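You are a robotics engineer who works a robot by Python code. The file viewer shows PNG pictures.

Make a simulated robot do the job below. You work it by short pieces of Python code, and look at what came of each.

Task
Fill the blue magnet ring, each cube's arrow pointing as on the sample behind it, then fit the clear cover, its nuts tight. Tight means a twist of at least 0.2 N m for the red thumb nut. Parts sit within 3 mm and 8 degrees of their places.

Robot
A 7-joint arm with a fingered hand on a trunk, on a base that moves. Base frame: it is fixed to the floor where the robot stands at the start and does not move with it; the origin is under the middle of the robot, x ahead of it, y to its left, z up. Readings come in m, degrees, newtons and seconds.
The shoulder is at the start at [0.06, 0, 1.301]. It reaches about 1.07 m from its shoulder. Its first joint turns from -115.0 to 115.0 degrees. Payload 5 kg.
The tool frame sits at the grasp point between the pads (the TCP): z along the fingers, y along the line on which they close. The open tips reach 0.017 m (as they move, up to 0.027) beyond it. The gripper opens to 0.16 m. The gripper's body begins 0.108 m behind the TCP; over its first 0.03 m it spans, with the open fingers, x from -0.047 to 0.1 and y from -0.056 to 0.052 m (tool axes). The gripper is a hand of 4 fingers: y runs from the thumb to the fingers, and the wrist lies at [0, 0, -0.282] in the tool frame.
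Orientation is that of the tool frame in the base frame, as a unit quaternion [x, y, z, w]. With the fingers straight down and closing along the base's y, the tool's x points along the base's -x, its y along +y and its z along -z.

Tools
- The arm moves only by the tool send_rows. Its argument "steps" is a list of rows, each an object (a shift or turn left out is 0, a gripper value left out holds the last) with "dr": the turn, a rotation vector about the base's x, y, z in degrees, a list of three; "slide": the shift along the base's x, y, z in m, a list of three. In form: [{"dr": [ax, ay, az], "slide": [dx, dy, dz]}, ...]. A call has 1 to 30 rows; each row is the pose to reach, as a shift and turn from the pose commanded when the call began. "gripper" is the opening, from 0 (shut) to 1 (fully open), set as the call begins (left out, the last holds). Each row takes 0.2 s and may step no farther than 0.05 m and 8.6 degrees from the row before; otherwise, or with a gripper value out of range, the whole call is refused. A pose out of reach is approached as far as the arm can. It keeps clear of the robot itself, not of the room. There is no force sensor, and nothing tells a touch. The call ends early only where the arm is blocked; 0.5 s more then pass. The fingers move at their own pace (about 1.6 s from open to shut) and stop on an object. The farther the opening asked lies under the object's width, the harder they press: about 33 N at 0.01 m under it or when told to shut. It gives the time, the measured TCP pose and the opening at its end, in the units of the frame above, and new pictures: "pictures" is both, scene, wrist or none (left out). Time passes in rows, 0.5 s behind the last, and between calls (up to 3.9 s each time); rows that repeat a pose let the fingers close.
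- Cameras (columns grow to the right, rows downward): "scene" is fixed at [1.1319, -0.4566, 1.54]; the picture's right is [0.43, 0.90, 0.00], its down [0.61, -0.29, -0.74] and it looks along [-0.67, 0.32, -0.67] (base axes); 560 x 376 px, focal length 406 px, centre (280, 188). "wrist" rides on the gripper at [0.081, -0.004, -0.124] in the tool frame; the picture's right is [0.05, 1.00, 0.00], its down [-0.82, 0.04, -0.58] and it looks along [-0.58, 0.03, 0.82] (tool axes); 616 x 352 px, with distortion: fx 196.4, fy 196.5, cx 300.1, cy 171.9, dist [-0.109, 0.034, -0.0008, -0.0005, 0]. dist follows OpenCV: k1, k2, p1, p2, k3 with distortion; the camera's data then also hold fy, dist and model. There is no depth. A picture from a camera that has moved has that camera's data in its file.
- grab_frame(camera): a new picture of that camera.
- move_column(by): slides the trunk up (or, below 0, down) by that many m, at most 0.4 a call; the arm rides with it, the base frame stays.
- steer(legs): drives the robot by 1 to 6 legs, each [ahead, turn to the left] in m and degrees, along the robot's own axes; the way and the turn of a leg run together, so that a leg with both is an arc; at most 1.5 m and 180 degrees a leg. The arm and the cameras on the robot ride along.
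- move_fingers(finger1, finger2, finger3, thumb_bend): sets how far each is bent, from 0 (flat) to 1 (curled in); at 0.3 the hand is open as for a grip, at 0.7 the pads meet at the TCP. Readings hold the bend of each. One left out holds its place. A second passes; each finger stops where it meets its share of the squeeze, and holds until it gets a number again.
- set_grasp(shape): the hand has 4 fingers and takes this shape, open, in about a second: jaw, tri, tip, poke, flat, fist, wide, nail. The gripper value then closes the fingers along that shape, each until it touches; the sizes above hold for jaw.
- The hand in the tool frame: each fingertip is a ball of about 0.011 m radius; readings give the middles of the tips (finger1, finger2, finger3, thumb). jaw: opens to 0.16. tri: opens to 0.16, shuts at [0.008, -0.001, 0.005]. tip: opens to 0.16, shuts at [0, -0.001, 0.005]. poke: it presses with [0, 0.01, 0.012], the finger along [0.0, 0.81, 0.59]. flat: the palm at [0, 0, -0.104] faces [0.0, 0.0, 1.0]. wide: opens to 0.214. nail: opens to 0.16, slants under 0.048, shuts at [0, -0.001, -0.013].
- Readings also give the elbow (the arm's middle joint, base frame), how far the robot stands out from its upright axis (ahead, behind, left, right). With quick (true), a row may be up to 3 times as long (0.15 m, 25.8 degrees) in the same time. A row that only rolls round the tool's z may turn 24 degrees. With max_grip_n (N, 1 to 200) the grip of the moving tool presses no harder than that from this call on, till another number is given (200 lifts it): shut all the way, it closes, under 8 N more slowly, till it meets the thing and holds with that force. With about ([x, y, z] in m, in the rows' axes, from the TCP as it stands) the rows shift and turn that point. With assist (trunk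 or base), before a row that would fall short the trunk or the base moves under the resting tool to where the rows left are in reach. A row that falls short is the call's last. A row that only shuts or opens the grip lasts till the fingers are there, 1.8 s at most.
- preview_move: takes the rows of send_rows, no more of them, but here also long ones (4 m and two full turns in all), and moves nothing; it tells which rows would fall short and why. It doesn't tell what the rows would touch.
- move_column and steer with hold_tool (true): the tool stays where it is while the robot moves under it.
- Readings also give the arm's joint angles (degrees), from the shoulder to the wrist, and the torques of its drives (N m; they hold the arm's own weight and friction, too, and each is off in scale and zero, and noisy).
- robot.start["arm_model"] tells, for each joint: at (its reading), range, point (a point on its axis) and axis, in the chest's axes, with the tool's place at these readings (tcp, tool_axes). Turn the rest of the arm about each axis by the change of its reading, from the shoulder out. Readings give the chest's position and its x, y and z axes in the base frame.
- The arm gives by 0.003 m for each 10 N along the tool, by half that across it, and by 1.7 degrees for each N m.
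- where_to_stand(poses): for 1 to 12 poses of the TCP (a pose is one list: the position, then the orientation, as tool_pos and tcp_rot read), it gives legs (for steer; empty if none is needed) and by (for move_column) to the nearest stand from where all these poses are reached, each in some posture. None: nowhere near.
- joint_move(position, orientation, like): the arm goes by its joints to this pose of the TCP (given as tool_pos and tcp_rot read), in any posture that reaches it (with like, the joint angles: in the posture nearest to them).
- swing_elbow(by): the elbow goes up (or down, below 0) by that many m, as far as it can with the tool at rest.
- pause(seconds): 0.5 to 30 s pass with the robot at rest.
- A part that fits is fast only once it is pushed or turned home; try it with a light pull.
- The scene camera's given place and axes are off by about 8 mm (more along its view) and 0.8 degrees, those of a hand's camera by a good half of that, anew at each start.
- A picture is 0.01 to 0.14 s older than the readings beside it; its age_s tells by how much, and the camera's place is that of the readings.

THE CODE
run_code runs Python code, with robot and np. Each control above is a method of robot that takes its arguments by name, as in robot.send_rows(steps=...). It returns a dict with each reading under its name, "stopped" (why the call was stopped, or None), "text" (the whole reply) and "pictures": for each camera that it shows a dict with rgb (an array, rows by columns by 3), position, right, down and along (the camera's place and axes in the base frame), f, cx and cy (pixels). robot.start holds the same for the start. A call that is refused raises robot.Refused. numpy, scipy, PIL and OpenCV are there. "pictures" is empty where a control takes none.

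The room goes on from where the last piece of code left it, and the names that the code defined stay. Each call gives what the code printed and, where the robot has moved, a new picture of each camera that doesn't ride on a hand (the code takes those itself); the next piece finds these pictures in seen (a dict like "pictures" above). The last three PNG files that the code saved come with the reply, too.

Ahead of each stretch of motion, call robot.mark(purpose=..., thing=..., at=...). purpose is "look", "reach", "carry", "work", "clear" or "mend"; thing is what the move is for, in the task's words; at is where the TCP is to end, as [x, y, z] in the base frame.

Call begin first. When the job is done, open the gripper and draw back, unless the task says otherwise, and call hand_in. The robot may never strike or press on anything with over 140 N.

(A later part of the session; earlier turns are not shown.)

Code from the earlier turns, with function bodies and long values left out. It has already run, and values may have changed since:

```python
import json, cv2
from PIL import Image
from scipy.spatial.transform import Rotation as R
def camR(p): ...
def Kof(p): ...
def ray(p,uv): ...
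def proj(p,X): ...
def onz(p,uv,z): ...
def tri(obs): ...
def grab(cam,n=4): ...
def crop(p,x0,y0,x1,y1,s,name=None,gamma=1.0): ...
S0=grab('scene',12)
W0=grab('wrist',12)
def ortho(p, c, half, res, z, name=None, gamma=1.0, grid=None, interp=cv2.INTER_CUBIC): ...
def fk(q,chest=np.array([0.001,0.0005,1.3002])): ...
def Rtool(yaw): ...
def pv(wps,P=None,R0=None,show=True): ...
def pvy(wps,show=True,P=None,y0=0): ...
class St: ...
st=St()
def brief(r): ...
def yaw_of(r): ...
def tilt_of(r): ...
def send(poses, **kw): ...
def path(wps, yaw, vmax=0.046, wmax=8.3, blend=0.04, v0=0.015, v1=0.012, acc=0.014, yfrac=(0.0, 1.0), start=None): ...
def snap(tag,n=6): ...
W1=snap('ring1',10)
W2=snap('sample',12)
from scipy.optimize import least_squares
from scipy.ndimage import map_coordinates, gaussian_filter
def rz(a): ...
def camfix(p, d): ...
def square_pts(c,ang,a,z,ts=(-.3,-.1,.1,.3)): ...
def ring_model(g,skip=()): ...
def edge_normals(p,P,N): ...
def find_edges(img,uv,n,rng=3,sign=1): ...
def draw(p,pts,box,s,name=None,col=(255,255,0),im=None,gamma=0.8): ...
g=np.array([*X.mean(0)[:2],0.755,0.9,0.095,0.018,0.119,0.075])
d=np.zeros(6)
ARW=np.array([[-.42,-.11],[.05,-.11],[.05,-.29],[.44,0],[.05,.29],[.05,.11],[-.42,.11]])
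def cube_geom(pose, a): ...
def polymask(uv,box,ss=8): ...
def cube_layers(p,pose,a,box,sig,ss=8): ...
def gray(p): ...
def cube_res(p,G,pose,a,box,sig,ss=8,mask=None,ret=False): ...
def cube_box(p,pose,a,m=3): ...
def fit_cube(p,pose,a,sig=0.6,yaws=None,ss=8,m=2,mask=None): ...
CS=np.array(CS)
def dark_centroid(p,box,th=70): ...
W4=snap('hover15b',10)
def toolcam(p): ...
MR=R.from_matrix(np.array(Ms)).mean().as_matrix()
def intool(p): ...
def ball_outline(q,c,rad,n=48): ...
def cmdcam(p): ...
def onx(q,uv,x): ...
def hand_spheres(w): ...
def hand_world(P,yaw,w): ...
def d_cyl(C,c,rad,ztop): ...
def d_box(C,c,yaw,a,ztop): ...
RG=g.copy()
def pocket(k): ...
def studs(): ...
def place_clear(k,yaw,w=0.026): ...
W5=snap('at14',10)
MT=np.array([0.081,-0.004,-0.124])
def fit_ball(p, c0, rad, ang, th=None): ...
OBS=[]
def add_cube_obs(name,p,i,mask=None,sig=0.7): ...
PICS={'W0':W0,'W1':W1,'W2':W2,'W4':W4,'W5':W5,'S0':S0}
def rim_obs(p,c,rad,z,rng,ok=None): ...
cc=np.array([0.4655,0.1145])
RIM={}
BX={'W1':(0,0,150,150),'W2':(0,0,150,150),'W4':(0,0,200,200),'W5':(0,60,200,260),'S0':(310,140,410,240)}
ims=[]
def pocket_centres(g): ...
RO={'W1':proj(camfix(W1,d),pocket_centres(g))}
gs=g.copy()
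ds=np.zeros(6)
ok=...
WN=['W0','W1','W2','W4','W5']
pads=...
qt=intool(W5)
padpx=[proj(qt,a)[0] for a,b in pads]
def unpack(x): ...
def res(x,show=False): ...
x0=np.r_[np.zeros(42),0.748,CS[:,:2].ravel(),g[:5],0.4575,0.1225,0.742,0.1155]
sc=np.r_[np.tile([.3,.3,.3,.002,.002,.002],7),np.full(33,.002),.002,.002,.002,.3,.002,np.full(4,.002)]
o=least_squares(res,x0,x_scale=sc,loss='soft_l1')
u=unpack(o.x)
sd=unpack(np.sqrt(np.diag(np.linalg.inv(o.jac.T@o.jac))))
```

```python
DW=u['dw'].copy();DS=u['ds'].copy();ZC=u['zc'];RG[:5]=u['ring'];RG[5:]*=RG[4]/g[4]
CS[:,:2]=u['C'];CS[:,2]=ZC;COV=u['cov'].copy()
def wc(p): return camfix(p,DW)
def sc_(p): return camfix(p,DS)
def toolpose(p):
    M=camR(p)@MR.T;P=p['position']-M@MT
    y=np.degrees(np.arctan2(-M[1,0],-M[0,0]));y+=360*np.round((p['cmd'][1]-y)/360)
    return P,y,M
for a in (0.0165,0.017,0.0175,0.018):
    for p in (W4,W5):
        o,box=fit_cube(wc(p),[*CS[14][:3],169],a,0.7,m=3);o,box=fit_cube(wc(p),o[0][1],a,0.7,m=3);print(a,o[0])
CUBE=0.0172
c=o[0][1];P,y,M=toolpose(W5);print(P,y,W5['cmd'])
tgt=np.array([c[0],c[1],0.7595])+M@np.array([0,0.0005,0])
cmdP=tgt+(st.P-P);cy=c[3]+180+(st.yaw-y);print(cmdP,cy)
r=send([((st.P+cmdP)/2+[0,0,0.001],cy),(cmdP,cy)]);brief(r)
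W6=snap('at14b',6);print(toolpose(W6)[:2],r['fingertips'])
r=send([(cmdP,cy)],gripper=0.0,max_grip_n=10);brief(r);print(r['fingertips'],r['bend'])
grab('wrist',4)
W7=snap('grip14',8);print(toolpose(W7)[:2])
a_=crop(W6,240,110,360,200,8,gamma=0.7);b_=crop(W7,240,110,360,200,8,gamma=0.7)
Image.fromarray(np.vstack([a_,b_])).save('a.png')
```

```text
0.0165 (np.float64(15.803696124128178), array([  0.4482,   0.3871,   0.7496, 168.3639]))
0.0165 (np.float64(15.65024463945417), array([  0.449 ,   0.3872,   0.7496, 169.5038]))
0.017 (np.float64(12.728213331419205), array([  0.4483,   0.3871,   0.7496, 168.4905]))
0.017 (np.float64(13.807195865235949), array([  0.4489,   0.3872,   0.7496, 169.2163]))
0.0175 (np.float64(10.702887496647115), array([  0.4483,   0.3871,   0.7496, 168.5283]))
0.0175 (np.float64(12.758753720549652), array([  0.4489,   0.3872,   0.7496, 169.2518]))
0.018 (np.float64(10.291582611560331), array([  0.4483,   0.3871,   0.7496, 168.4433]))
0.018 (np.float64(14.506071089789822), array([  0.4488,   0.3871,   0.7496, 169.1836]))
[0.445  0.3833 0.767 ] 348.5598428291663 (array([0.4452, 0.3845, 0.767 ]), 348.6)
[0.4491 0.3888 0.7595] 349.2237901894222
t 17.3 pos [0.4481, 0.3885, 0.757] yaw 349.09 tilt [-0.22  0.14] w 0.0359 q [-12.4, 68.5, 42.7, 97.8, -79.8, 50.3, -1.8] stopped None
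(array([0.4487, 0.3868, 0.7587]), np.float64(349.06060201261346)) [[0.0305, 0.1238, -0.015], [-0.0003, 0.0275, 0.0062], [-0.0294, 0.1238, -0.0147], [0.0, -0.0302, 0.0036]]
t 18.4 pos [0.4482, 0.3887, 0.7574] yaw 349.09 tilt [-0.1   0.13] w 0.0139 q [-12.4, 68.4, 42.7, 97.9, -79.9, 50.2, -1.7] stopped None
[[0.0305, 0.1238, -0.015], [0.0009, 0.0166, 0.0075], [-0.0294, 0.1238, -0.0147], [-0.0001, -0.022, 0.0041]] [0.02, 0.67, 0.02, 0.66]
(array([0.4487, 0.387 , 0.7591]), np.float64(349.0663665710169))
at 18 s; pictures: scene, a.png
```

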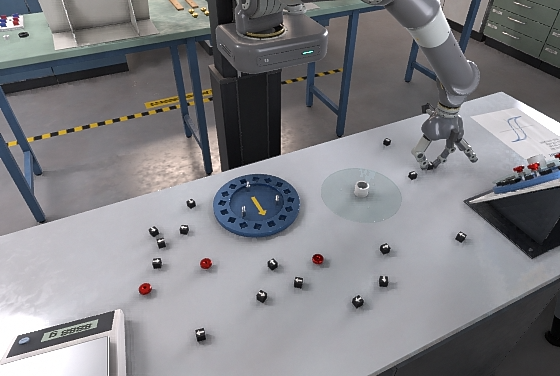

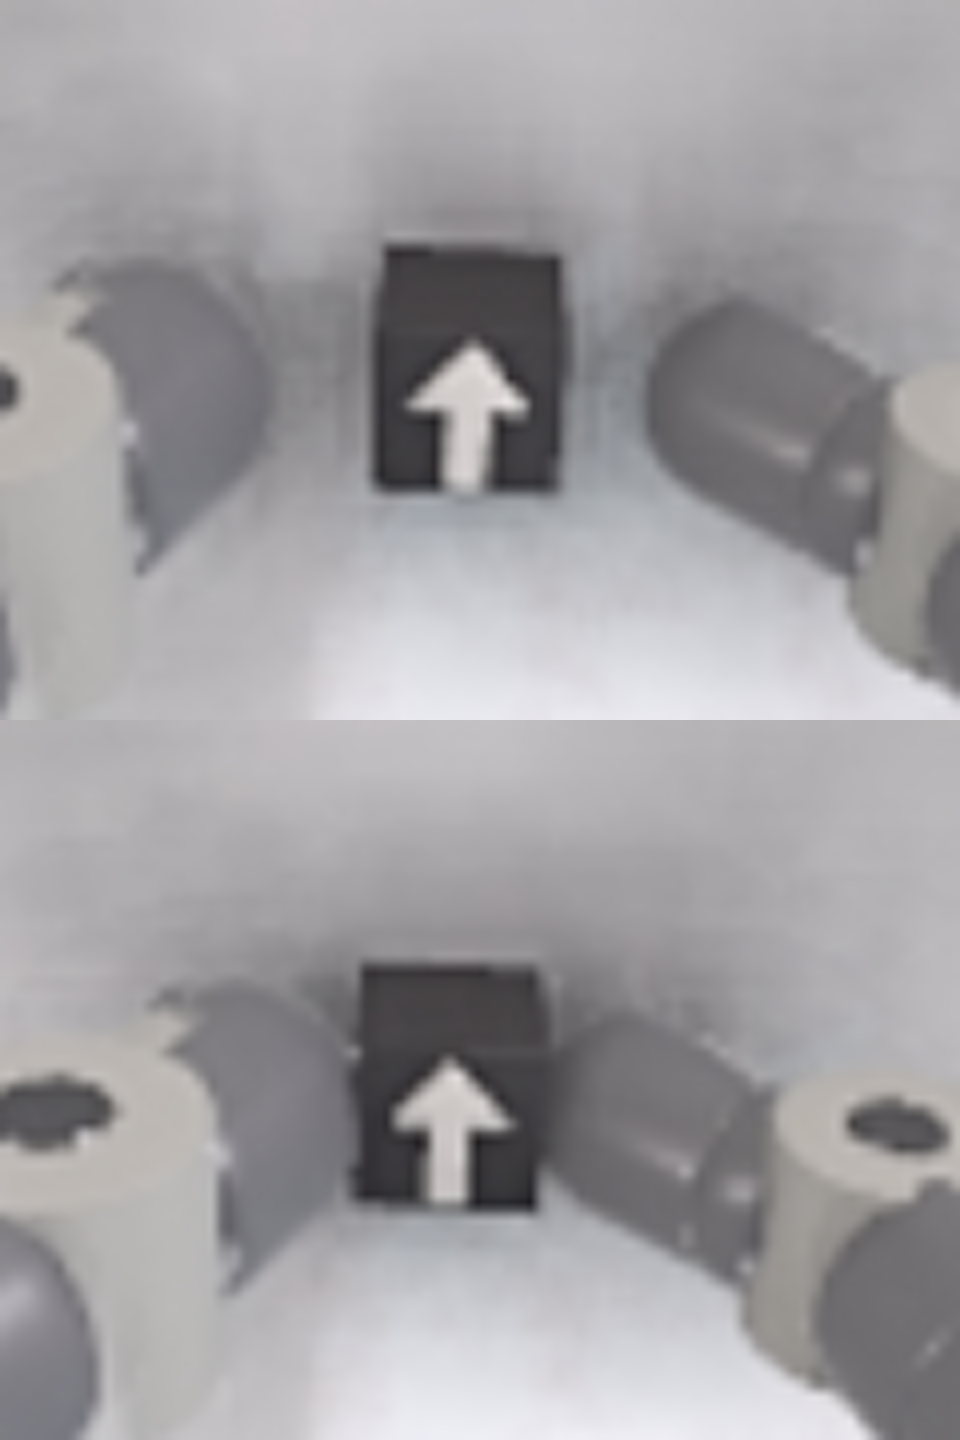

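```python
o,box=fit_cube(wc(W7),[*c[:3],169],0.0176,0.7,m=1);print(o[0])
Pg,yg,Mg=toolpose(W7);inh=Mg.T@(o[0][1][:3]-Pg);print('in hand',inh,o[0][1][3]-yg)
k=8;yw=181.0;pk_=pocket(k)
hp=np.r_[pk_,RG[2]+0.0088+0.015]-Rtool(yw).as_matrix()@inh;print(hp)
robot.mark(purpose='carry',thing='magnet cube to its pocket in the blue magnet ring',at=[float(hp[0]),float(hp[1]),0.773])
ps=path([st.P+[0,0,0.075],(hp[0],hp[1],0.84),hp],yw,blend=0.07,yfrac=(0.04,0.93),v1=0.006,acc=0.012);print(len(ps))
pvy([ps[5],ps[12],ps[18],ps[-1]],P=st.P,y0=st.yaw)
r=send(ps);brief(r);print(r['fingertips'],r['bend'])
grab('wrist',3)
W8=snap('hov8',10);print(toolpose(W8)[:2])
crop(W8,0,0,616,352,2.5,'a.png')
crop(W8,230,80,370,200,8,'b.png',gamma=0.7)
```

```text
(np.float64(19.329780478332058), array([  0.4481,   0.3858,   0.7496, 169.0719]))
in hand [ 0.0004 -0.0013  0.0095] -179.99446316264329
[ 0.2762 -0.1675  0.7883]
25
would fall short: row 3, 4 (row 3: joint 4 at its end (1 is at the shoulder); short by 0.116 m and 32.0 degrees; another posture of the arm reaches the last pose; with assist the robot looks for a place from which the rows are in reach)
t 22.1 pos [0.3427, 0.0466, 0.8375] yaw 240.77 tilt [-0.18 -0.37] w 0.0141 q [15.5, 34.5, 25.0, 146.7, -87.6, 16.4, 113.9] stopped None
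[[0.0299, 0.0944, 0.0036], [0.0001, 0.0153, 0.006], [-0.0297, 0.0935, 0.0044], [-0.0001, -0.0211, 0.0037]] [0.27, 0.68, 0.27, 0.65]
(array([0.3419, 0.0461, 0.8373]), np.float64(240.9378466676683))
at 22 s; pictures: scene, a.png, b.png
```

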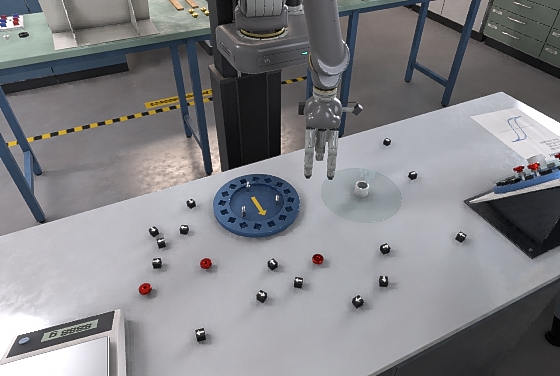

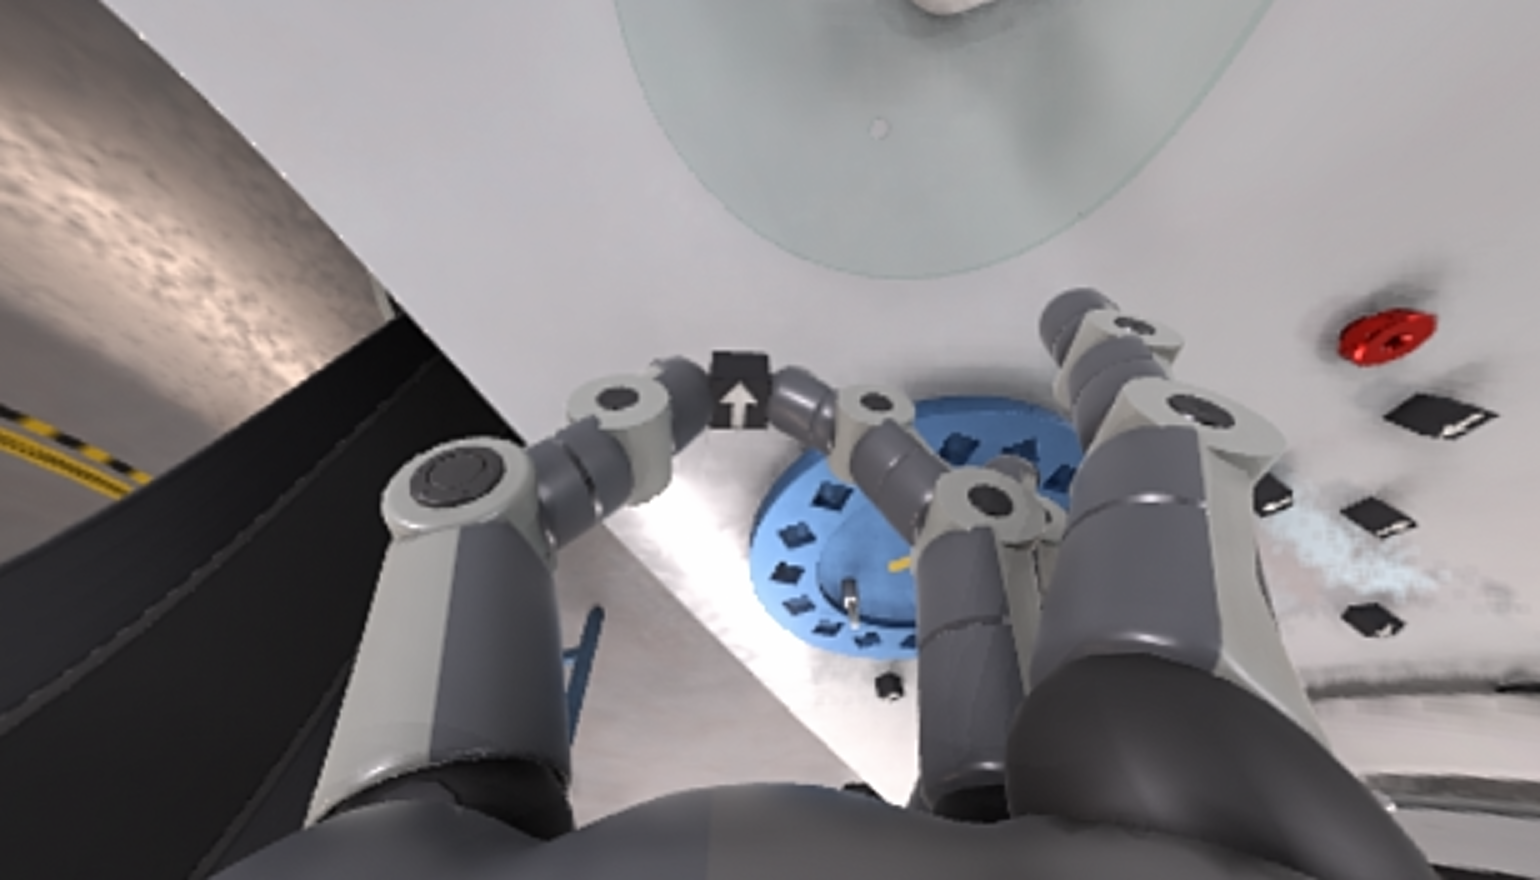

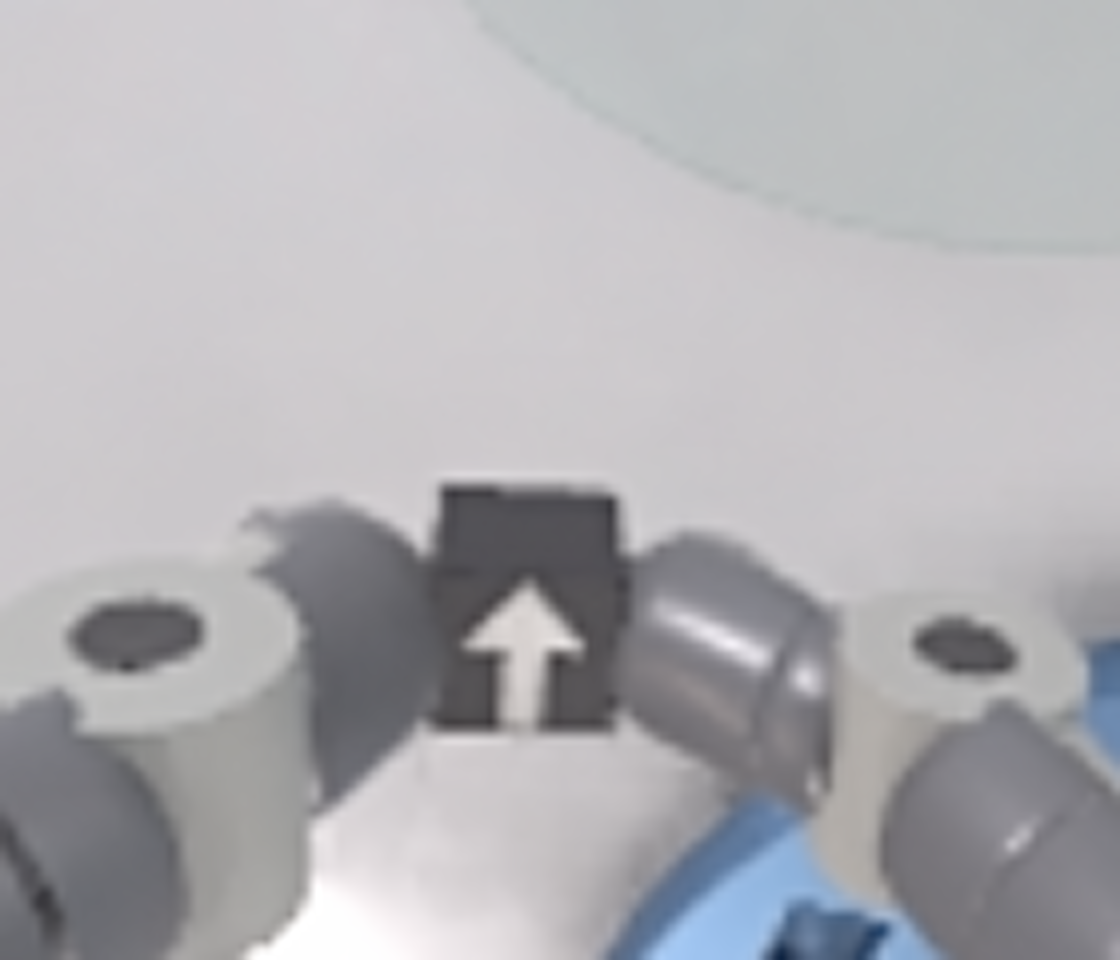

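```python
print(r['text'])
for i,(p_,y_) in enumerate(ps[12:19]): print(i+13,p_,round(y_,1))
print(W7['read']['fingertips'],W7['read']['time'])
a_=crop(W7,0,0,616,352,1.5);b_=crop(W8,0,0,616,352,1.5);c_=crop(W6,0,0,616,352,1.5)
Image.fromarray(np.vstack([c_,a_,b_])).save('a.png')
```

```text
time: 22.1
tool_pos: [0.3427, 0.0466, 0.8375]
tcp_rot: [0.863, 0.506, -0.003, 0.002]
width: 0.0141
shape: tip
bend: [0.27, 0.68, 0.27, 0.65]
fingertips: [[0.0299, 0.0944, 0.0036], [0.0001, 0.0153, 0.006], [-0.0297, 0.0935, 0.0044], [-0.0001, -0.0211, 0.0037]]
joint angles: [15.5, 34.5, 25.0, 146.7, -87.6, 16.4, 113.9]
joint torques: [0.93, -20.33, 2.79, -2.68, 0.26, 0.02, 0.01]
elbow: [0.3039, -0.0511, 1.5001]
out of reach, approached as far as the arm can: row 16 (row 16: joint 4 at its end (1 is at the shoulder); short by 0.029 m and 8.0 degrees)
joints allow a turn about the tool's z of: [220.0, -280.0]
trunk travel left (down, up): [-0.81, 0.18]
robot x, y, heading: [0.0013, -0.0029, 0.1]
stands out: [0.456, 0.302, 0.345, 0.345]
chest position: [-0.0004, -0.0007, 1.1998]
chest axes: [[1.0, 0.0, 0.0], [0.0, 1.0, 0.0002], [0.0, -0.0002, 1.0]]
13 [0.3601 0.1023 0.8374] 257.1
14 [0.3515 0.0748 0.8376] 249.0
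15 [0.343  0.0473 0.8379] 240.9
16 [0.3344 0.0198 0.8382] 232.8
17 [ 0.3259 -0.0077  0.8384] 224.7
18 [ 0.3173 -0.0352  0.8387] 216.6
19 [ 0.3088 -0.0628  0.839 ] 208.5
[[0.0305, 0.1238, -0.015], [0.0009, 0.0166, 0.0075], [-0.0294, 0.1238, -0.0147], [-0.0001, -0.022, 0.0041]] 18.4
at 22 s; pictures: a.png
```

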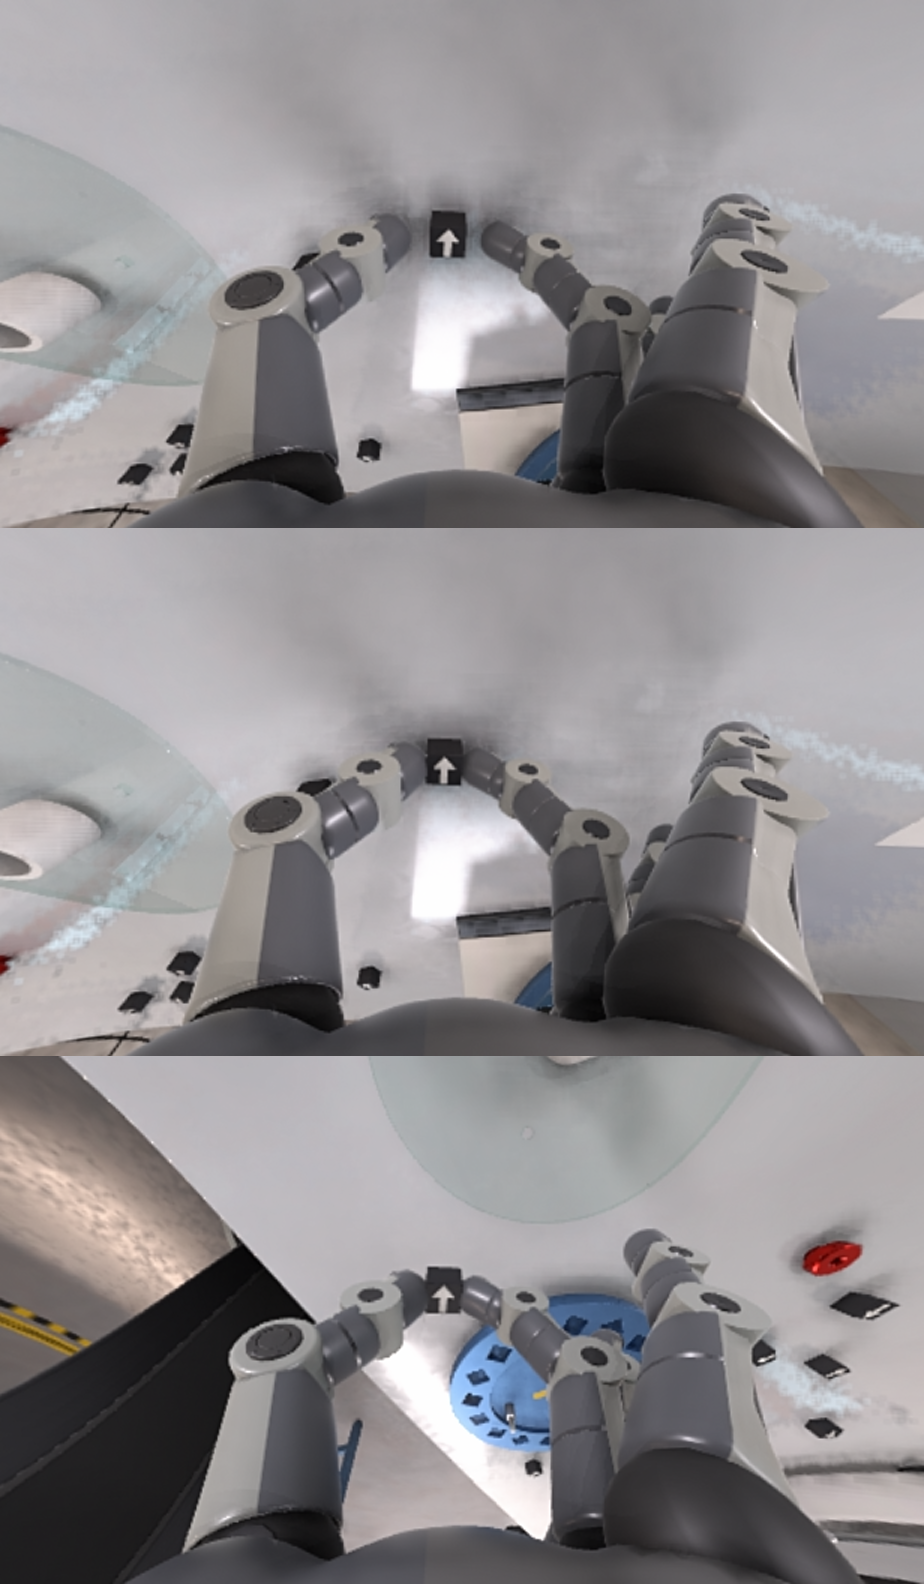

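```python
st.P,st.yaw=ps[14][0].copy(),ps[14][1]
def reach_ok(ps):
    n=len(ps);idx=sorted(set(np.linspace(0,n-1,min(n,30)).round().astype(int)))
    r=pvy([ps[i] for i in idx],P=st.P,y0=st.yaw,show=False)
    ok='every row is in reach' in r['text']
    if not ok: print(r['text'])
    return ok
def send(poses,check=True,**kw):
    r=None
    if check and not reach_ok(poses): raise RuntimeError('not in reach')
    for i in range(0,len(poses),30):
        ch=poses[i:i+30]
        steps=[{'slide':[float(v) for v in np.array(p)-st.P],'dr':[0.,0.,float(y-st.yaw)]} for p,y in ch]
        r=robot.send_rows(steps=steps,**kw)
        st.P=np.array(ch[-1][0],float);st.yaw=float(ch[-1][1]);st.last=r
        if r['stopped'] or 'out of reach' in r['text']:
            print(r['text']);raise RuntimeError('stopped')
    return r
r=robot.move_column(by=0.08,hold_tool=True);st.last=r;print(r['text'])
W9=snap('col',3);print(toolpose(W9)[:2],toolpose(W8)[:2])
ps=path([(hp[0]+0.005,hp[1]+0.015,0.83),hp],yw,blend=0.05,yfrac=(0.0,0.85),v1=0.006,acc=0.012);print(len(ps))
r=send(ps,max_grip_n=20);brief(r);print(r['fingertips'],r['bend'])
grab('wrist',3)
W10=snap('hov8',10);print(toolpose(W10)[:2],hp)
crop(W10,0,0,616,352,2.5,'a.png')
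crop(W10,230,80,370,200,8,'b.png',gamma=0.7)
```

```text
time: 24.0
tool_pos: [0.343, 0.0456, 0.8368]
tcp_rot: [0.862, 0.507, -0.004, 0.001]
width: 0.0141
shape: tip
bend: [0.27, 0.68, 0.27, 0.65]
fingertips: [[0.0299, 0.0944, 0.0036], [0.0001, 0.0153, 0.006], [-0.0297, 0.0935, 0.0044], [-0.0001, -0.0211, 0.0037]]
joint angles: [17.7, 52.2, 24.9, 141.7, -124.2, 26.0, 140.3]
joint torques: [1.93, -23.75, 4.36, 0.45, 0.2, -0.08, 0.06]
elbow: [0.3759, -0.0831, 1.4885]
trunk travel left (down, up): [-0.89, 0.1]
robot x, y, heading: [0.0013, -0.0029, 0.1]
stands out: [0.456, 0.302, 0.345, 0.345]
chest position: [0.0008, -0.0002, 1.28]
chest axes: [[1.0, 0.0, 0.0], [0.0, 1.0, -0.0001], [0.0, 0.0001, 1.0]]
(array([0.3419, 0.0465, 0.8355]), np.float64(240.9834552715086)) (array([0.3419, 0.0461, 0.8373]), np.float64(240.9378466676683))
11
t 26.7 pos [0.2766, -0.1684, 0.7873] yaw 181.15 tilt [-0.12  0.11] w 0.0138 q [73.4, 65.8, 29.2, 138.9, -136.5, 39.0, 149.9] stopped None
[[0.0297, 0.0949, 0.0032], [0.0001, 0.0153, 0.006], [-0.0299, 0.0944, 0.0035], [-0.0005, -0.0202, 0.0034]] [0.27, 0.68, 0.27, 0.66]
(array([ 0.2764, -0.1675,  0.7872]), np.float64(181.22934357246143)) [ 0.2762 -0.1675  0.7883]
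at 27 s; pictures: scene, a.png, b.png
```

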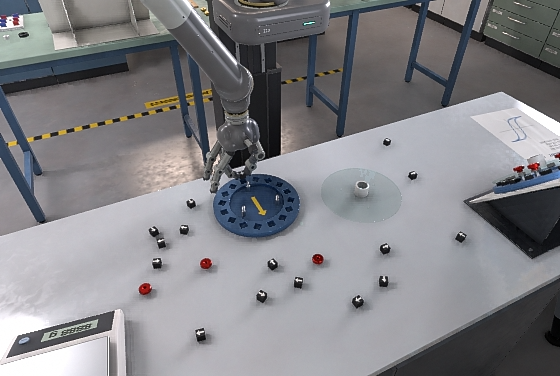

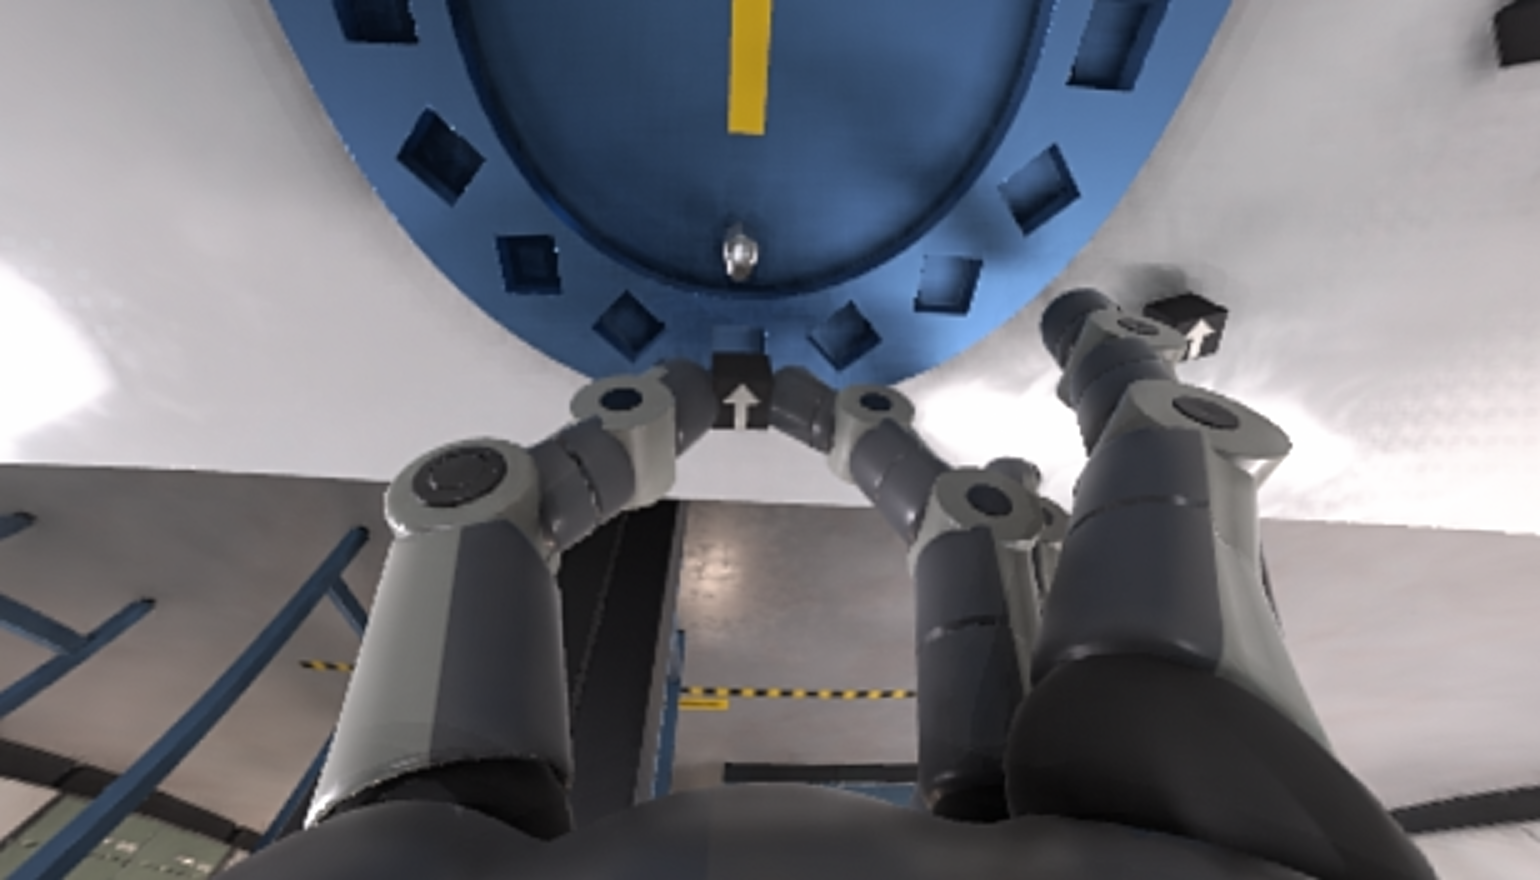

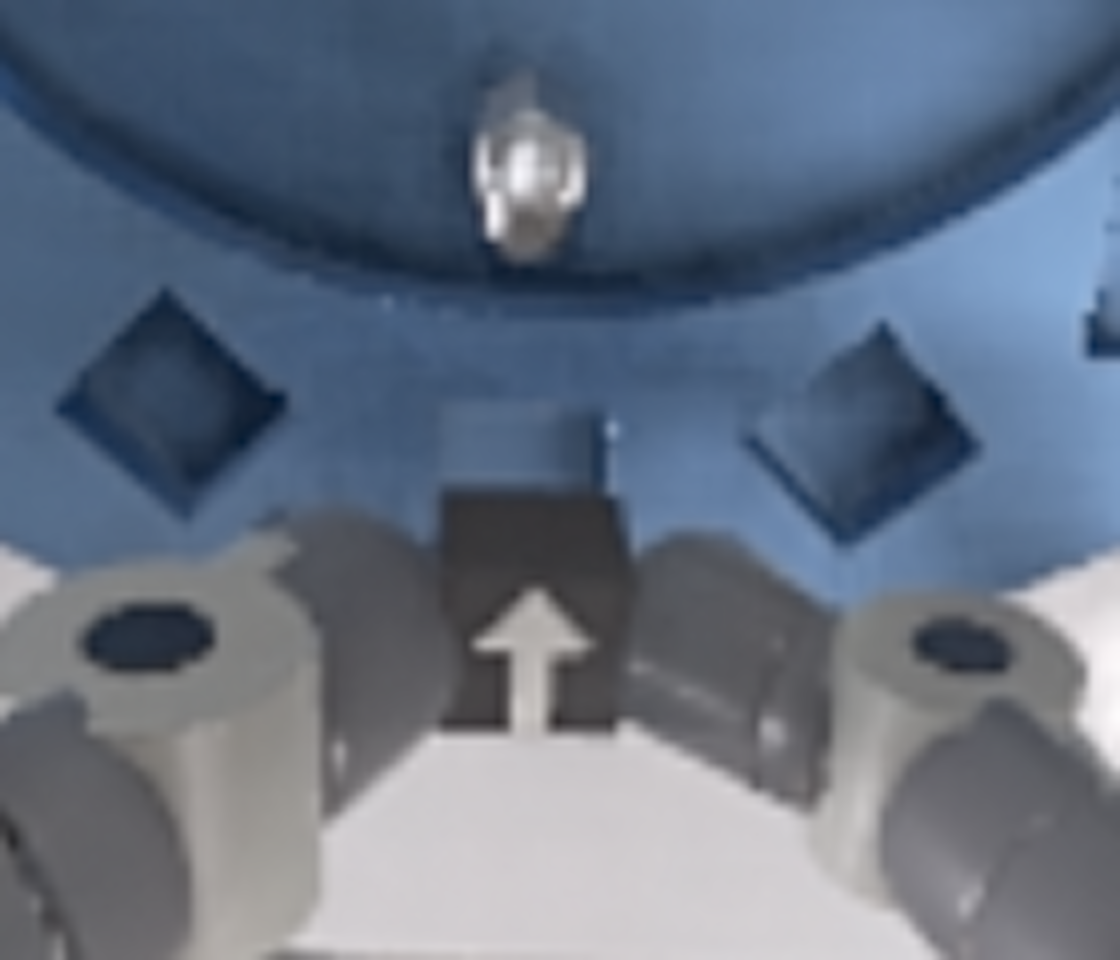

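```python
def handmask_from(p):
    G=p['rgb'];m=np.zeros(G.shape[:2],np.uint8)
    polys=[[(284,139),(309,139),(312,146),(322,145),(335,154),(352,153),(366,160),(366,172),(378,186),(415,182),(425,160),(414,135),(420,116),(440,113),(480,122),(520,150),(560,175),(616,352),(100,352),(152,205),(160,180),(185,173),(212,180),(226,166),(230,151),(250,146),(268,142)]]
    cv2.fillPoly(m,[np.array(x,np.int32) for x in polys],1);return cv2.dilate(m,np.ones((7,7),np.uint8))
HM=handmask_from(W10)
FILLED={}
def ring_pts(x,gg):
    # x: dx,dy,dz (mm), dyaw, tilt x, tilt y (deg) about a pivot
    P,N,T=gg;M=R.from_rotvec([x[4],x[5],x[3]],degrees=True).as_matrix();return M
def ring_xf(x,X,piv):
    M=R.from_rotvec([x[4],x[5],x[3]],degrees=True).as_matrix();return (X-piv)@M.T+piv+np.array(x[:3])*1e-3
def ring_model2(gv,skip=()):
    cx,cy,z,yaw,rp,a,Ro,Ri=gv;c=np.array([cx,cy]);P=[];N=[];T=[]
    for k in range(16):
        if k in skip: continue
        p,n=square_pts(c+rz(yaw+22.5*k)@[rp,0],yaw+45*k,a,z,ts=np.linspace(-.36,.36,7));P+=p;N+=n;T+=[k]*len(p)
    for t in np.arange(0,360,1.5):
        n=rz(t)@[1,0];P.append(np.r_[c+n*Ro,z]);N.append(np.r_[n,0]);T.append(16)
        P.append(np.r_[c+n*Ri,z]);N.append(np.r_[n,0]);T.append(17)
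    return np.array(P),np.array(N),np.array(T)
def samp(img,uv): return map_coordinates(img,[uv[:,1],uv[:,0]],order=1,mode='nearest')
def fit_ring(p,piv,dims=False,hm=None,extra=(),show=None):
    q=wc(p);I=p['rgb'];B=I[...,2];x=np.zeros(6);gv=RG.copy();occ=(HM if hm is None else hm).copy()
    for pose in list(FILLED.values())+list(extra):
        V=cube_geom(pose,CUBE)[0];V[:,2]=np.maximum(V[:,2],RG[2])
        if ((V-q['position'])@q['along']).min()<0.03: continue
        uv=proj(q,V)
        if np.abs(uv).max()<2000:
            m=np.zeros_like(occ);cv2.fillConvexPoly(m,cv2.convexHull(np.round(uv).astype(np.int32)),1);occ|=cv2.dilate(m,np.ones((9,9),np.uint8))
    for it in range(4):
        P0_,N,T=ring_model2(gv,FILLED);P=ring_xf(x,P0_,piv)
        cz=(P-q['position'])@camR(q);front=(cz[:,2]>0.03)&(np.hypot(cz[:,0],cz[:,1])<1.7*cz[:,2])
        uv,n=edge_normals(q,P,N);uv[~front]=-50;rng=4 if it==0 else (2 if it==1 else 1.3)
        e,w=find_edges(B,uv,n,rng,1);e2,w2=find_edges(I[...,0],uv,n,rng,1);o16=T==16;e[o16]=e2[o16];w[o16]=w2[o16]
        top=e+n*np.where(o16,-2.5,2.)[:,None];oth=e-n*np.where(o16,-2.5,2.)[:,None]
        blue=lambda z:(samp(B,z)>1.22*samp(I[...,0],z)+3)
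        ok=(w>5)&blue(top)&(samp(occ*1.,e)<.01)&np.where(o16,~blue(oth)&(np.sum((P-q['position'])*N,1)>0.004),blue(oth))
        wt=np.minimum(w/20,1)*np.where(T>=16,0.6,1)/np.maximum(1,np.linalg.norm(P-piv,axis=1)/0.07)
        def f(y):
            g2=gv.copy()
            if dims: g2[5:8]=y[6:9]*1e-3
            PP=ring_model2(g2,FILLED)[0] if dims else P0_
            rr=np.sum((proj(q,ring_xf(y[:6],PP[ok],piv))-e[ok])*n[ok],1)*wt[ok]/0.4
            return np.r_[rr,y[:6]/[2,2,1.0,.4,.2,.2]]
        o=least_squares(f,np.r_[x,gv[5:8]*1e3] if dims else x,loss='soft_l1');x=o.x[:6]
        if dims: gv[5:8]=o.x[6:]*1e-3
    sd=np.sqrt(np.diag(np.linalg.inv(o.jac.T@o.jac)))
    if show:
        im=draw(p,uv[ok],(100,0,500,200),3.5,col=(255,255,0));Image.fromarray(im).save(show)
    return x,gv,sd[:6],int(ok.sum()),float(np.std(o.fun[:-6])*0.4)
piv=np.r_[pocket(8),RG[2]]
print(fit_ring(W10,piv,dims=True,show='a.png'))
print(fit_ring(W1,np.r_[RG[:3]],dims=True,hm=np.zeros_like(HM)),RG)
```

```text
(array([ 1.2089,  1.76  ,  0.1572,  0.1237, -0.1278,  0.0742]), array([ 0.3717, -0.1646,  0.7549,  1.0141,  0.0952,  0.019 ,  0.12  ,  0.0762]), array([0.0523, 0.0669, 0.1369, 0.0382, 0.0987, 0.1228]), 387, 0.17819751761754668)
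(array([ 0.3831,  0.5963, -0.1034,  0.0221,  0.0071,  0.0201]), array([ 0.3717, -0.1646,  0.7549,  1.0141,  0.0952,  0.0188,  0.1201,  0.0762]), array([0.0557, 0.051 , 0.121 , 0.0335, 0.0765, 0.079 ]), 901, 0.20004439501315074) [ 0.3717 -0.1646  0.7549  1.0141  0.0952  0.0183  0.1198  0.076 ]
at 27 s; pictures: a.png
```

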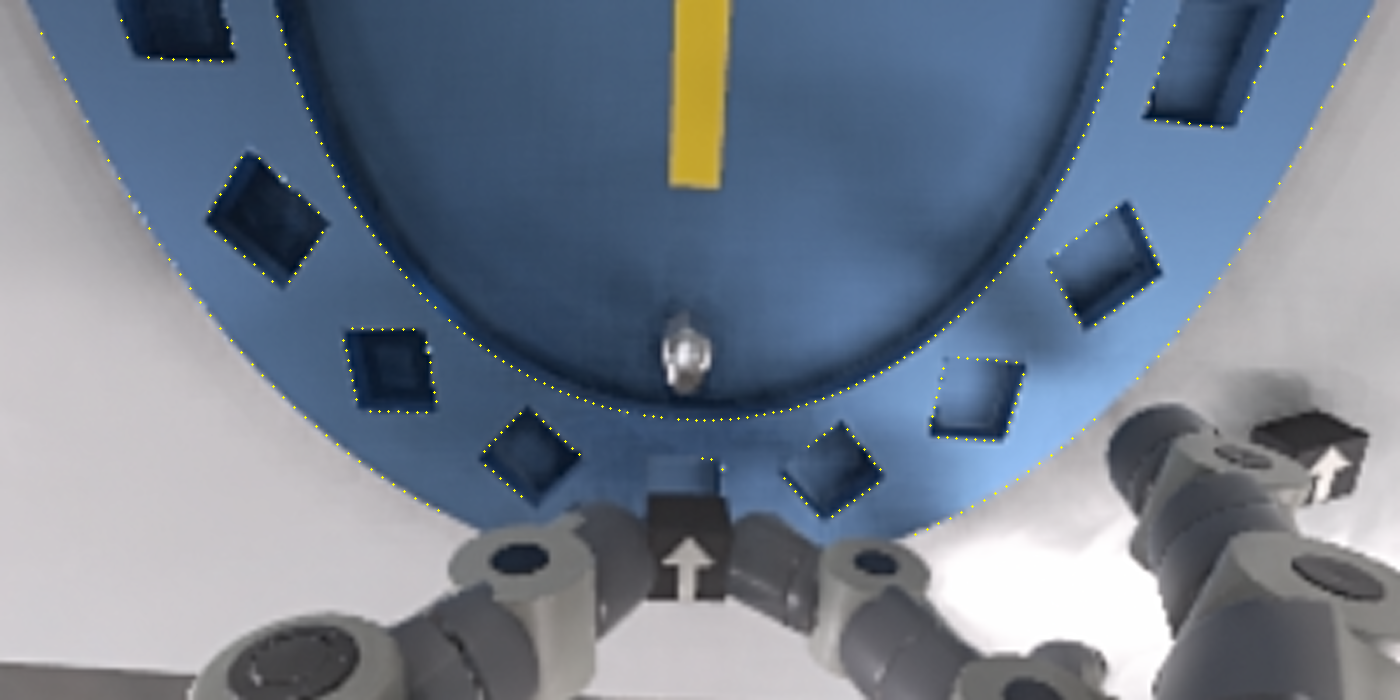

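```python
def arw(pr):
    t,n,h,ws,wh=pr;return np.array([[t,-ws],[n,-ws],[n,-wh],[h,0],[n,wh],[n,ws],[t,ws]])
def polymask(uv,box,ss=8):
    # exact-ish coverage by signed distance to the polygon on a supersampled grid
    x0,y0,x1,y1=box;ss=3
    xs=x0-.5+(np.arange((x1-x0)*ss)+.5)/ss;ys=y0-.5+(np.arange((y1-y0)*ss)+.5)/ss
    X,Y=np.meshgrid(xs,ys);D=np.full(X.shape,1e9);ins=np.zeros(X.shape,bool);uv=np.asarray(uv,float)
    for a,b in zip(uv,np.roll(uv,-1,0)):
        e=b-a;t=np.clip(((X-a[0])*e[0]+(Y-a[1])*e[1])/max(e@e,1e-12),0,1)
        D=np.minimum(D,(X-a[0]-t*e[0])**2+(Y-a[1]-t*e[1])**2)
        if abs(e[1])>1e-12: ins^=((a[1]>Y)!=(b[1]>Y))&(X<a[0]+(Y-a[1])*e[0]/e[1])
    m=np.clip(.5+np.where(ins,1,-1)*np.sqrt(D)*ss,0,1)
    return m.reshape(y1-y0,ss,x1-x0,ss).mean((1,3))
def cube_img(p,pose,a,box,sig,sh,gam,mask=None,split=False):
    x0,y0,x1,y1=box;I=(gray(p)[y0:y1,x0:x1]/255)**gam
    V,A=cube_geom(pose,a);uv=proj(p,V);h=uv[cv2.convexHull(uv.astype(np.float32),returnPoints=False)[:,0]]
    m,t,ar=[polymask(x,box) for x in (h,uv[:4],proj(p,A))]
    yy,xx=np.mgrid[-1:1:I.shape[0]*1j,-1:1:I.shape[1]*1j];b=1-m
    L=[b,b*xx,b*yy,b*(xx*xx+yy*yy),m,t,ar]
    if split: L+=[b*(yy>0),b*(yy>0)*xx]
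    bl=lambda z:gaussian_filter(z,sig,mode='nearest')
    L=[bl(z) for z in L];L=[z+sh*(z-gaussian_filter(z,1.3,mode='nearest')) for z in L]
    Bm=np.stack(L,-1).reshape(-1,len(L));w=np.ones(I.size) if mask is None else mask.ravel()*1.
    c=np.linalg.lstsq(Bm*w[:,None],I.ravel()*w,rcond=None)[0]
    Mo=np.maximum(Bm@c,1e-4)**(1/gam)*255
    return (Mo-I.ravel()**(1/gam)*255)*w,Mo.reshape(I.shape)
ZT=0.741
views=[(wc(W4),[0.4483,0.3871,168.5]),(wc(W5),[0.4489,0.3872,169.2]),(wc(W6),[0.4489,0.3872,169.2])]
c_=onz(wc(W4),[(201,99)],ZC)[0];o_,_=fit_cube(wc(W4),[*c_,90],0.0176,0.7,m=3);views.append((wc(W4),list(o_[0][1][[0,1,3]])))
boxes=[cube_box(q,[v[0],v[1],ZC,v[2]],0.0176,2) for q,v in views]
for gam in (1.0,2.2):
    def f(x):
        global ARW
        ARW=arw(x[3:8]);a=x[0]*1e-3
        return np.concatenate([cube_img(q,[v[0]+x[8+3*i]*1e-3,v[1]+x[9+3*i]*1e-3,ZT+a/2,v[2]+x[10+3*i]],a,boxes[i],x[1],x[2],gam)[0] for i,(q,v) in enumerate(views)])
    o=least_squares(f,np.r_[17.6,0.6,0.3,-.47,.08,.47,.11,.3,np.zeros(12)],diff_step=None,x_scale=np.r_[.3,.1,.1,np.full(5,.02),np.tile([.3,.3,1],4)],max_nfev=25)
    print(gam,np.sqrt(np.mean(o.fun**2)),o.x)
    if gam==1.0: cal=o.x.copy()
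```

```text
1.0 9.623569054052322 [17.4848  0.7581  0.5361 -0.4648  0.0462  0.4536  0.104   0.3323  0.0407 -0.0311  0.1117 -0.0058 -0.0546  0.0102 -0.4181  0.2826 -0.3313 -0.0249 -0.0009
 -0.1734]
2.2 9.712373210004035 [17.74    0.6062  0.1346 -0.4483  0.0611  0.4282  0.0871  0.3028  0.0556 -0.0426  0.2097 -0.0759 -0.0293  0.4779 -0.5172  0.3175 -0.0845 -0.0874  0.0698
 -0.2064]
at 27 s; pictures: none, as the robot has not moved
```

```python
ARW=arw(cal[3:8]);CUBE=0.0175;SIG,SH=cal[1],cal[2];ZC=ZT+CUBE/2
def fit_cube2(q,pose,free=(0,1,3),prior=None,mask=None,m=2,split=False,box=None):
    pose=np.r_[pose,np.zeros(6-len(pose))];s=np.array([1e-3,1e-3,1e-3,3,3,3]);free=list(free)
    box=cube_box(q,pose,CUBE,m) if box is None else box;mk=None if mask is None else mask[box[1]:box[3],box[0]:box[2]]
    def f(x):
        ps_=pose.copy();ps_[free]+=x*s[free]
        r_=cube_img(q,ps_,CUBE,box,SIG,SH,1.0,mk,split)[0]/25.
        return r_ if prior is None else np.r_[r_,x*s[free]/np.array(prior)[free]]
    n=len(free);jac=lambda x:np.stack([(f(x+e*.12)-f(x-e*.12))/.24 for e in np.eye(n)],1)
    o=least_squares(f,np.zeros(n),jac,max_nfev=15,loss='soft_l1');out=pose.copy();out[free]+=o.x*s[free]
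    return out,float(np.sqrt(np.mean(o.fun**2))*25),np.sqrt(np.diag(np.linalg.inv(o.jac.T@o.jac)))*s[free],box
def level_cam(p):
    # corrected camera in a frame with origin at the TCP, z up, x along the tool's yaw
    q=camfix(intool(p),DW);F=np.diag([-1.,1,-1]);q['position']=F@q['position']
    for k in('right','down','along'): q[k]=F@q[k]
    return q
def fit_held(p,z0,rel,free=(0,1,2,3,4,5),sz=0.0004):
    q=level_cam(p);pose=np.array([0,-0.001,z0,rel,0,0.]);box=(280,135,313,177)
    for it in range(2):
        mk=np.ones(p['rgb'].shape[:2])
        for sgn,rad,dz in((-1,0.013,-0.004),(1,0.011,-0.006)):
            for ex,up in((0,0),(.004,.005)):
                O=proj(q,ball_outline(q,[0,pose[1]+sgn*(0.007+rad+ex),dz+up],rad+0.0012));cv2.fillPoly(mk,[np.round(O).astype(np.int32)],0)
        out,rms,sd,_=fit_cube2(q,pose,free,[.01,.01,sz,20,3,6],mk,split=True,box=box)
        pose[[0,1,3]]=out[[0,1,3]]
    return out,rms,sd,mk
z0=ZC-toolpose(W7)[0][2];print(z0)
ims=[]
for p in (W7,W8,W10):
    for fr,sz in (((0,1,3),1),((0,1,2,3,4,5),0.0004),((0,1,2,3,4,5),0.004)):
        out,rms,sd,mk=fit_held(p,z0,180,fr,sz);print(out*[1e3,1e3,1e3,1,1,1],round(rms,1),sd)
    q=level_cam(p);V,A=cube_geom(out,CUBE);pp=dict(p);pp['rgb']=p['rgb']*(0.6+.4*mk[...,None])
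    ims.append(draw(pp,np.r_[proj(q,V),proj(q,A)],(274,130,320,180),10,gamma=0.6))
Image.fromarray(np.hstack(ims)).save('a.png')
```

```text
-0.009360607809506094
[ -0.2765  -1.1915  -9.3606 180.4607   0.       0.    ] 6.9 [0.     0.     0.3832]
[ -0.2775  -1.3408  -9.2152 180.1161  -1.0266  -0.8392] 6.7 [0.0002 0.0001 0.0003 0.4345 0.6303 0.4145]
[ -0.417   -1.3421  -8.9894 180.1253  -1.0239  -0.836 ] 6.6 [0.0003 0.0001 0.0005 0.423  0.6102 0.4093]
[  0.0518  -1.6505  -9.3606 179.8762   0.       0.    ] 6.7 [0.     0.     0.3172]
[  0.2394  -1.7217  -9.6798 179.4478  -0.6724  -0.0011] 6.5 [0.0002 0.0001 0.0003 0.4046 0.4239 0.3466]
[  0.4761  -1.7111 -10.1069 179.5156  -0.6237   0.1465] 6.5 [0.0002 0.0001 0.0004 0.4136 0.4286 0.3604]
[  0.1076  -0.9865  -9.3606 180.8531   0.       0.    ] 9.5 [0.0001 0.     0.443 ]
[  0.1955  -1.4348  -9.9031 179.5288  -3.5806   2.7455] 8.2 [0.0003 0.0001 0.0005 0.5183 0.6127 0.5498]
[  0.7078  -1.4283 -10.6603 179.4818  -3.6302   2.5591] 8.1 [0.0004 0.0001 0.0006 0.4944 0.5973 0.5341]
at 27 s; pictures: a.png
```

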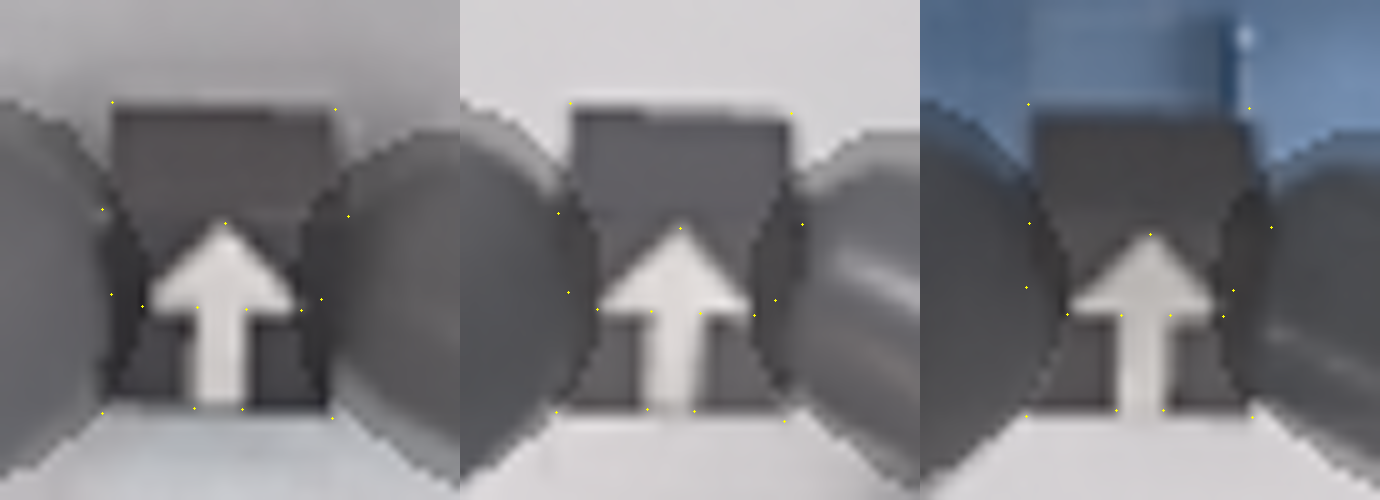

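```python
from scipy.ndimage import distance_transform_edt as edt
def cube_masks(q,pose,box):
    V,A=cube_geom(pose,CUBE);uv=proj(q,V);h=uv[cv2.convexHull(uv.astype(np.float32),returnPoints=False)[:,0]]
    return [polymask(x,box) for x in (h,uv[:4],proj(q,A))]
def blur(z):
    z=gaussian_filter(z,SIG,mode='nearest');return z+SH*(z-gaussian_filter(z,1.3,mode='nearest'))
def fit_cube3(q,pose,free,prior,maskf=None,iters=3):
    pose=np.r_[pose,np.zeros(6-len(pose))];p0=pose.copy();s=np.array([1e-3,1e-3,1e-3,3,3,3]);free=list(free)
    for it in range(iters):
        box=cube_box(q,pose,CUBE,5);x0,y0,x1,y1=box;I=q['rgb'][y0:y1,x0:x1,2].astype(float)
        mk=np.ones(I.shape,bool) if maskf is None else maskf(pose)[y0:y1,x0:x1]>0
        dist=edt(cube_masks(q,pose,box)[0]<.5);mg=3.0 if it==0 else 1.9
        src=(dist>mg)&mk;idx=edt(~src,return_distances=False,return_indices=True);bg=I[idx[0],idx[1]]
        w=((dist<=mg+1)&mk).ravel()
        yy=np.linspace(-1,1,I.shape[0])[:,None]
        def f(x):
            ps_=pose.copy();ps_[free]+=x*s[free];m,t,ar=cube_masks(q,ps_,box)
            Bm=np.stack([blur(z) for z in (m,t,ar)],-1).reshape(-1,3)[w];y=(I-blur(bg*(1-m))).ravel()[w]
            c=np.linalg.lstsq(Bm,y,rcond=None)[0]
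            return np.r_[(Bm@c-y)/25.,((ps_-p0)/np.array(prior))[free]]
        n=len(free);jac=lambda x:np.stack([(f(x+e*.12)-f(x-e*.12))/.24 for e in np.eye(n)],1)
        o=least_squares(f,np.zeros(n),jac,max_nfev=8,loss='soft_l1');pose[free]+=o.x*s[free]
    return pose,float(np.sqrt(np.mean(o.fun**2))*25)
def fit_held(p,z0,rel,free=(0,1,2,3,4,5),sz=0.0004,x0=0.,y0=-0.001):
    q=level_cam(p)
    def maskf(pose):
        mk=np.ones(p['rgb'].shape[:2])
        for sgn,rad,dz in((-1,0.013,-0.004),(1,0.011,-0.006)):
            for ex,up in((0,0),(.004,.005),(.01,.012)):
                O=proj(q,ball_outline(q,[0,pose[1]+sgn*(0.007+rad+ex),dz+up],rad+0.0012));cv2.fillPoly(mk,[np.round(O).astype(np.int32)],0)
        return mk
    return fit_cube3(q,[x0,y0,z0,rel],free,[.01,.01,sz,20,3,5],maskf)
def held_tile(p,out,s=10):
    q=level_cam(p);V,A=cube_geom(out,CUBE);return draw(p,np.r_[proj(q,V),proj(q,A)],(274,125,320,180),s,gamma=0.6)
ims=[]
for p in (W7,W8,W10):
    for fr,sz in (((0,1,3),1),((0,1,2,3,4,5),0.004),((0,1,2,3,4,5),0.0004)):
        out,rms=fit_held(p,z0,180,fr,sz);print(out*[1e3,1e3,1e3,1,1,1],round(rms,1))
    ims.append(held_tile(p,out))
Image.fromarray(np.hstack(ims)).save('a.png')
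```

```text
[ -0.337   -1.1862  -9.3606 180.2476   0.       0.    ] 6.8
[ -0.3761  -1.3042  -9.2846 179.9345  -0.8297  -0.0642] 6.7
[ -0.345   -1.3035  -9.336  179.9343  -0.83    -0.0501] 6.7
[  0.0216  -1.6447  -9.3606 179.8959   0.       0.    ] 9.3
[  0.3325  -1.7232  -9.9268 179.5576  -0.7292   0.319 ] 9.0
[  0.1345  -1.7212  -9.5675 179.491   -0.7022   0.182 ] 9.1
[  0.1247  -0.9916  -9.3606 180.7367   0.       0.    ] 10.8
[  1.408   -1.2658 -11.5737 179.7623  -2.5727   1.6338] 8.3
[  0.943   -1.3032 -10.8824 179.7272  -2.7682   1.8081] 9.0
at 27 s; pictures: a.png
```

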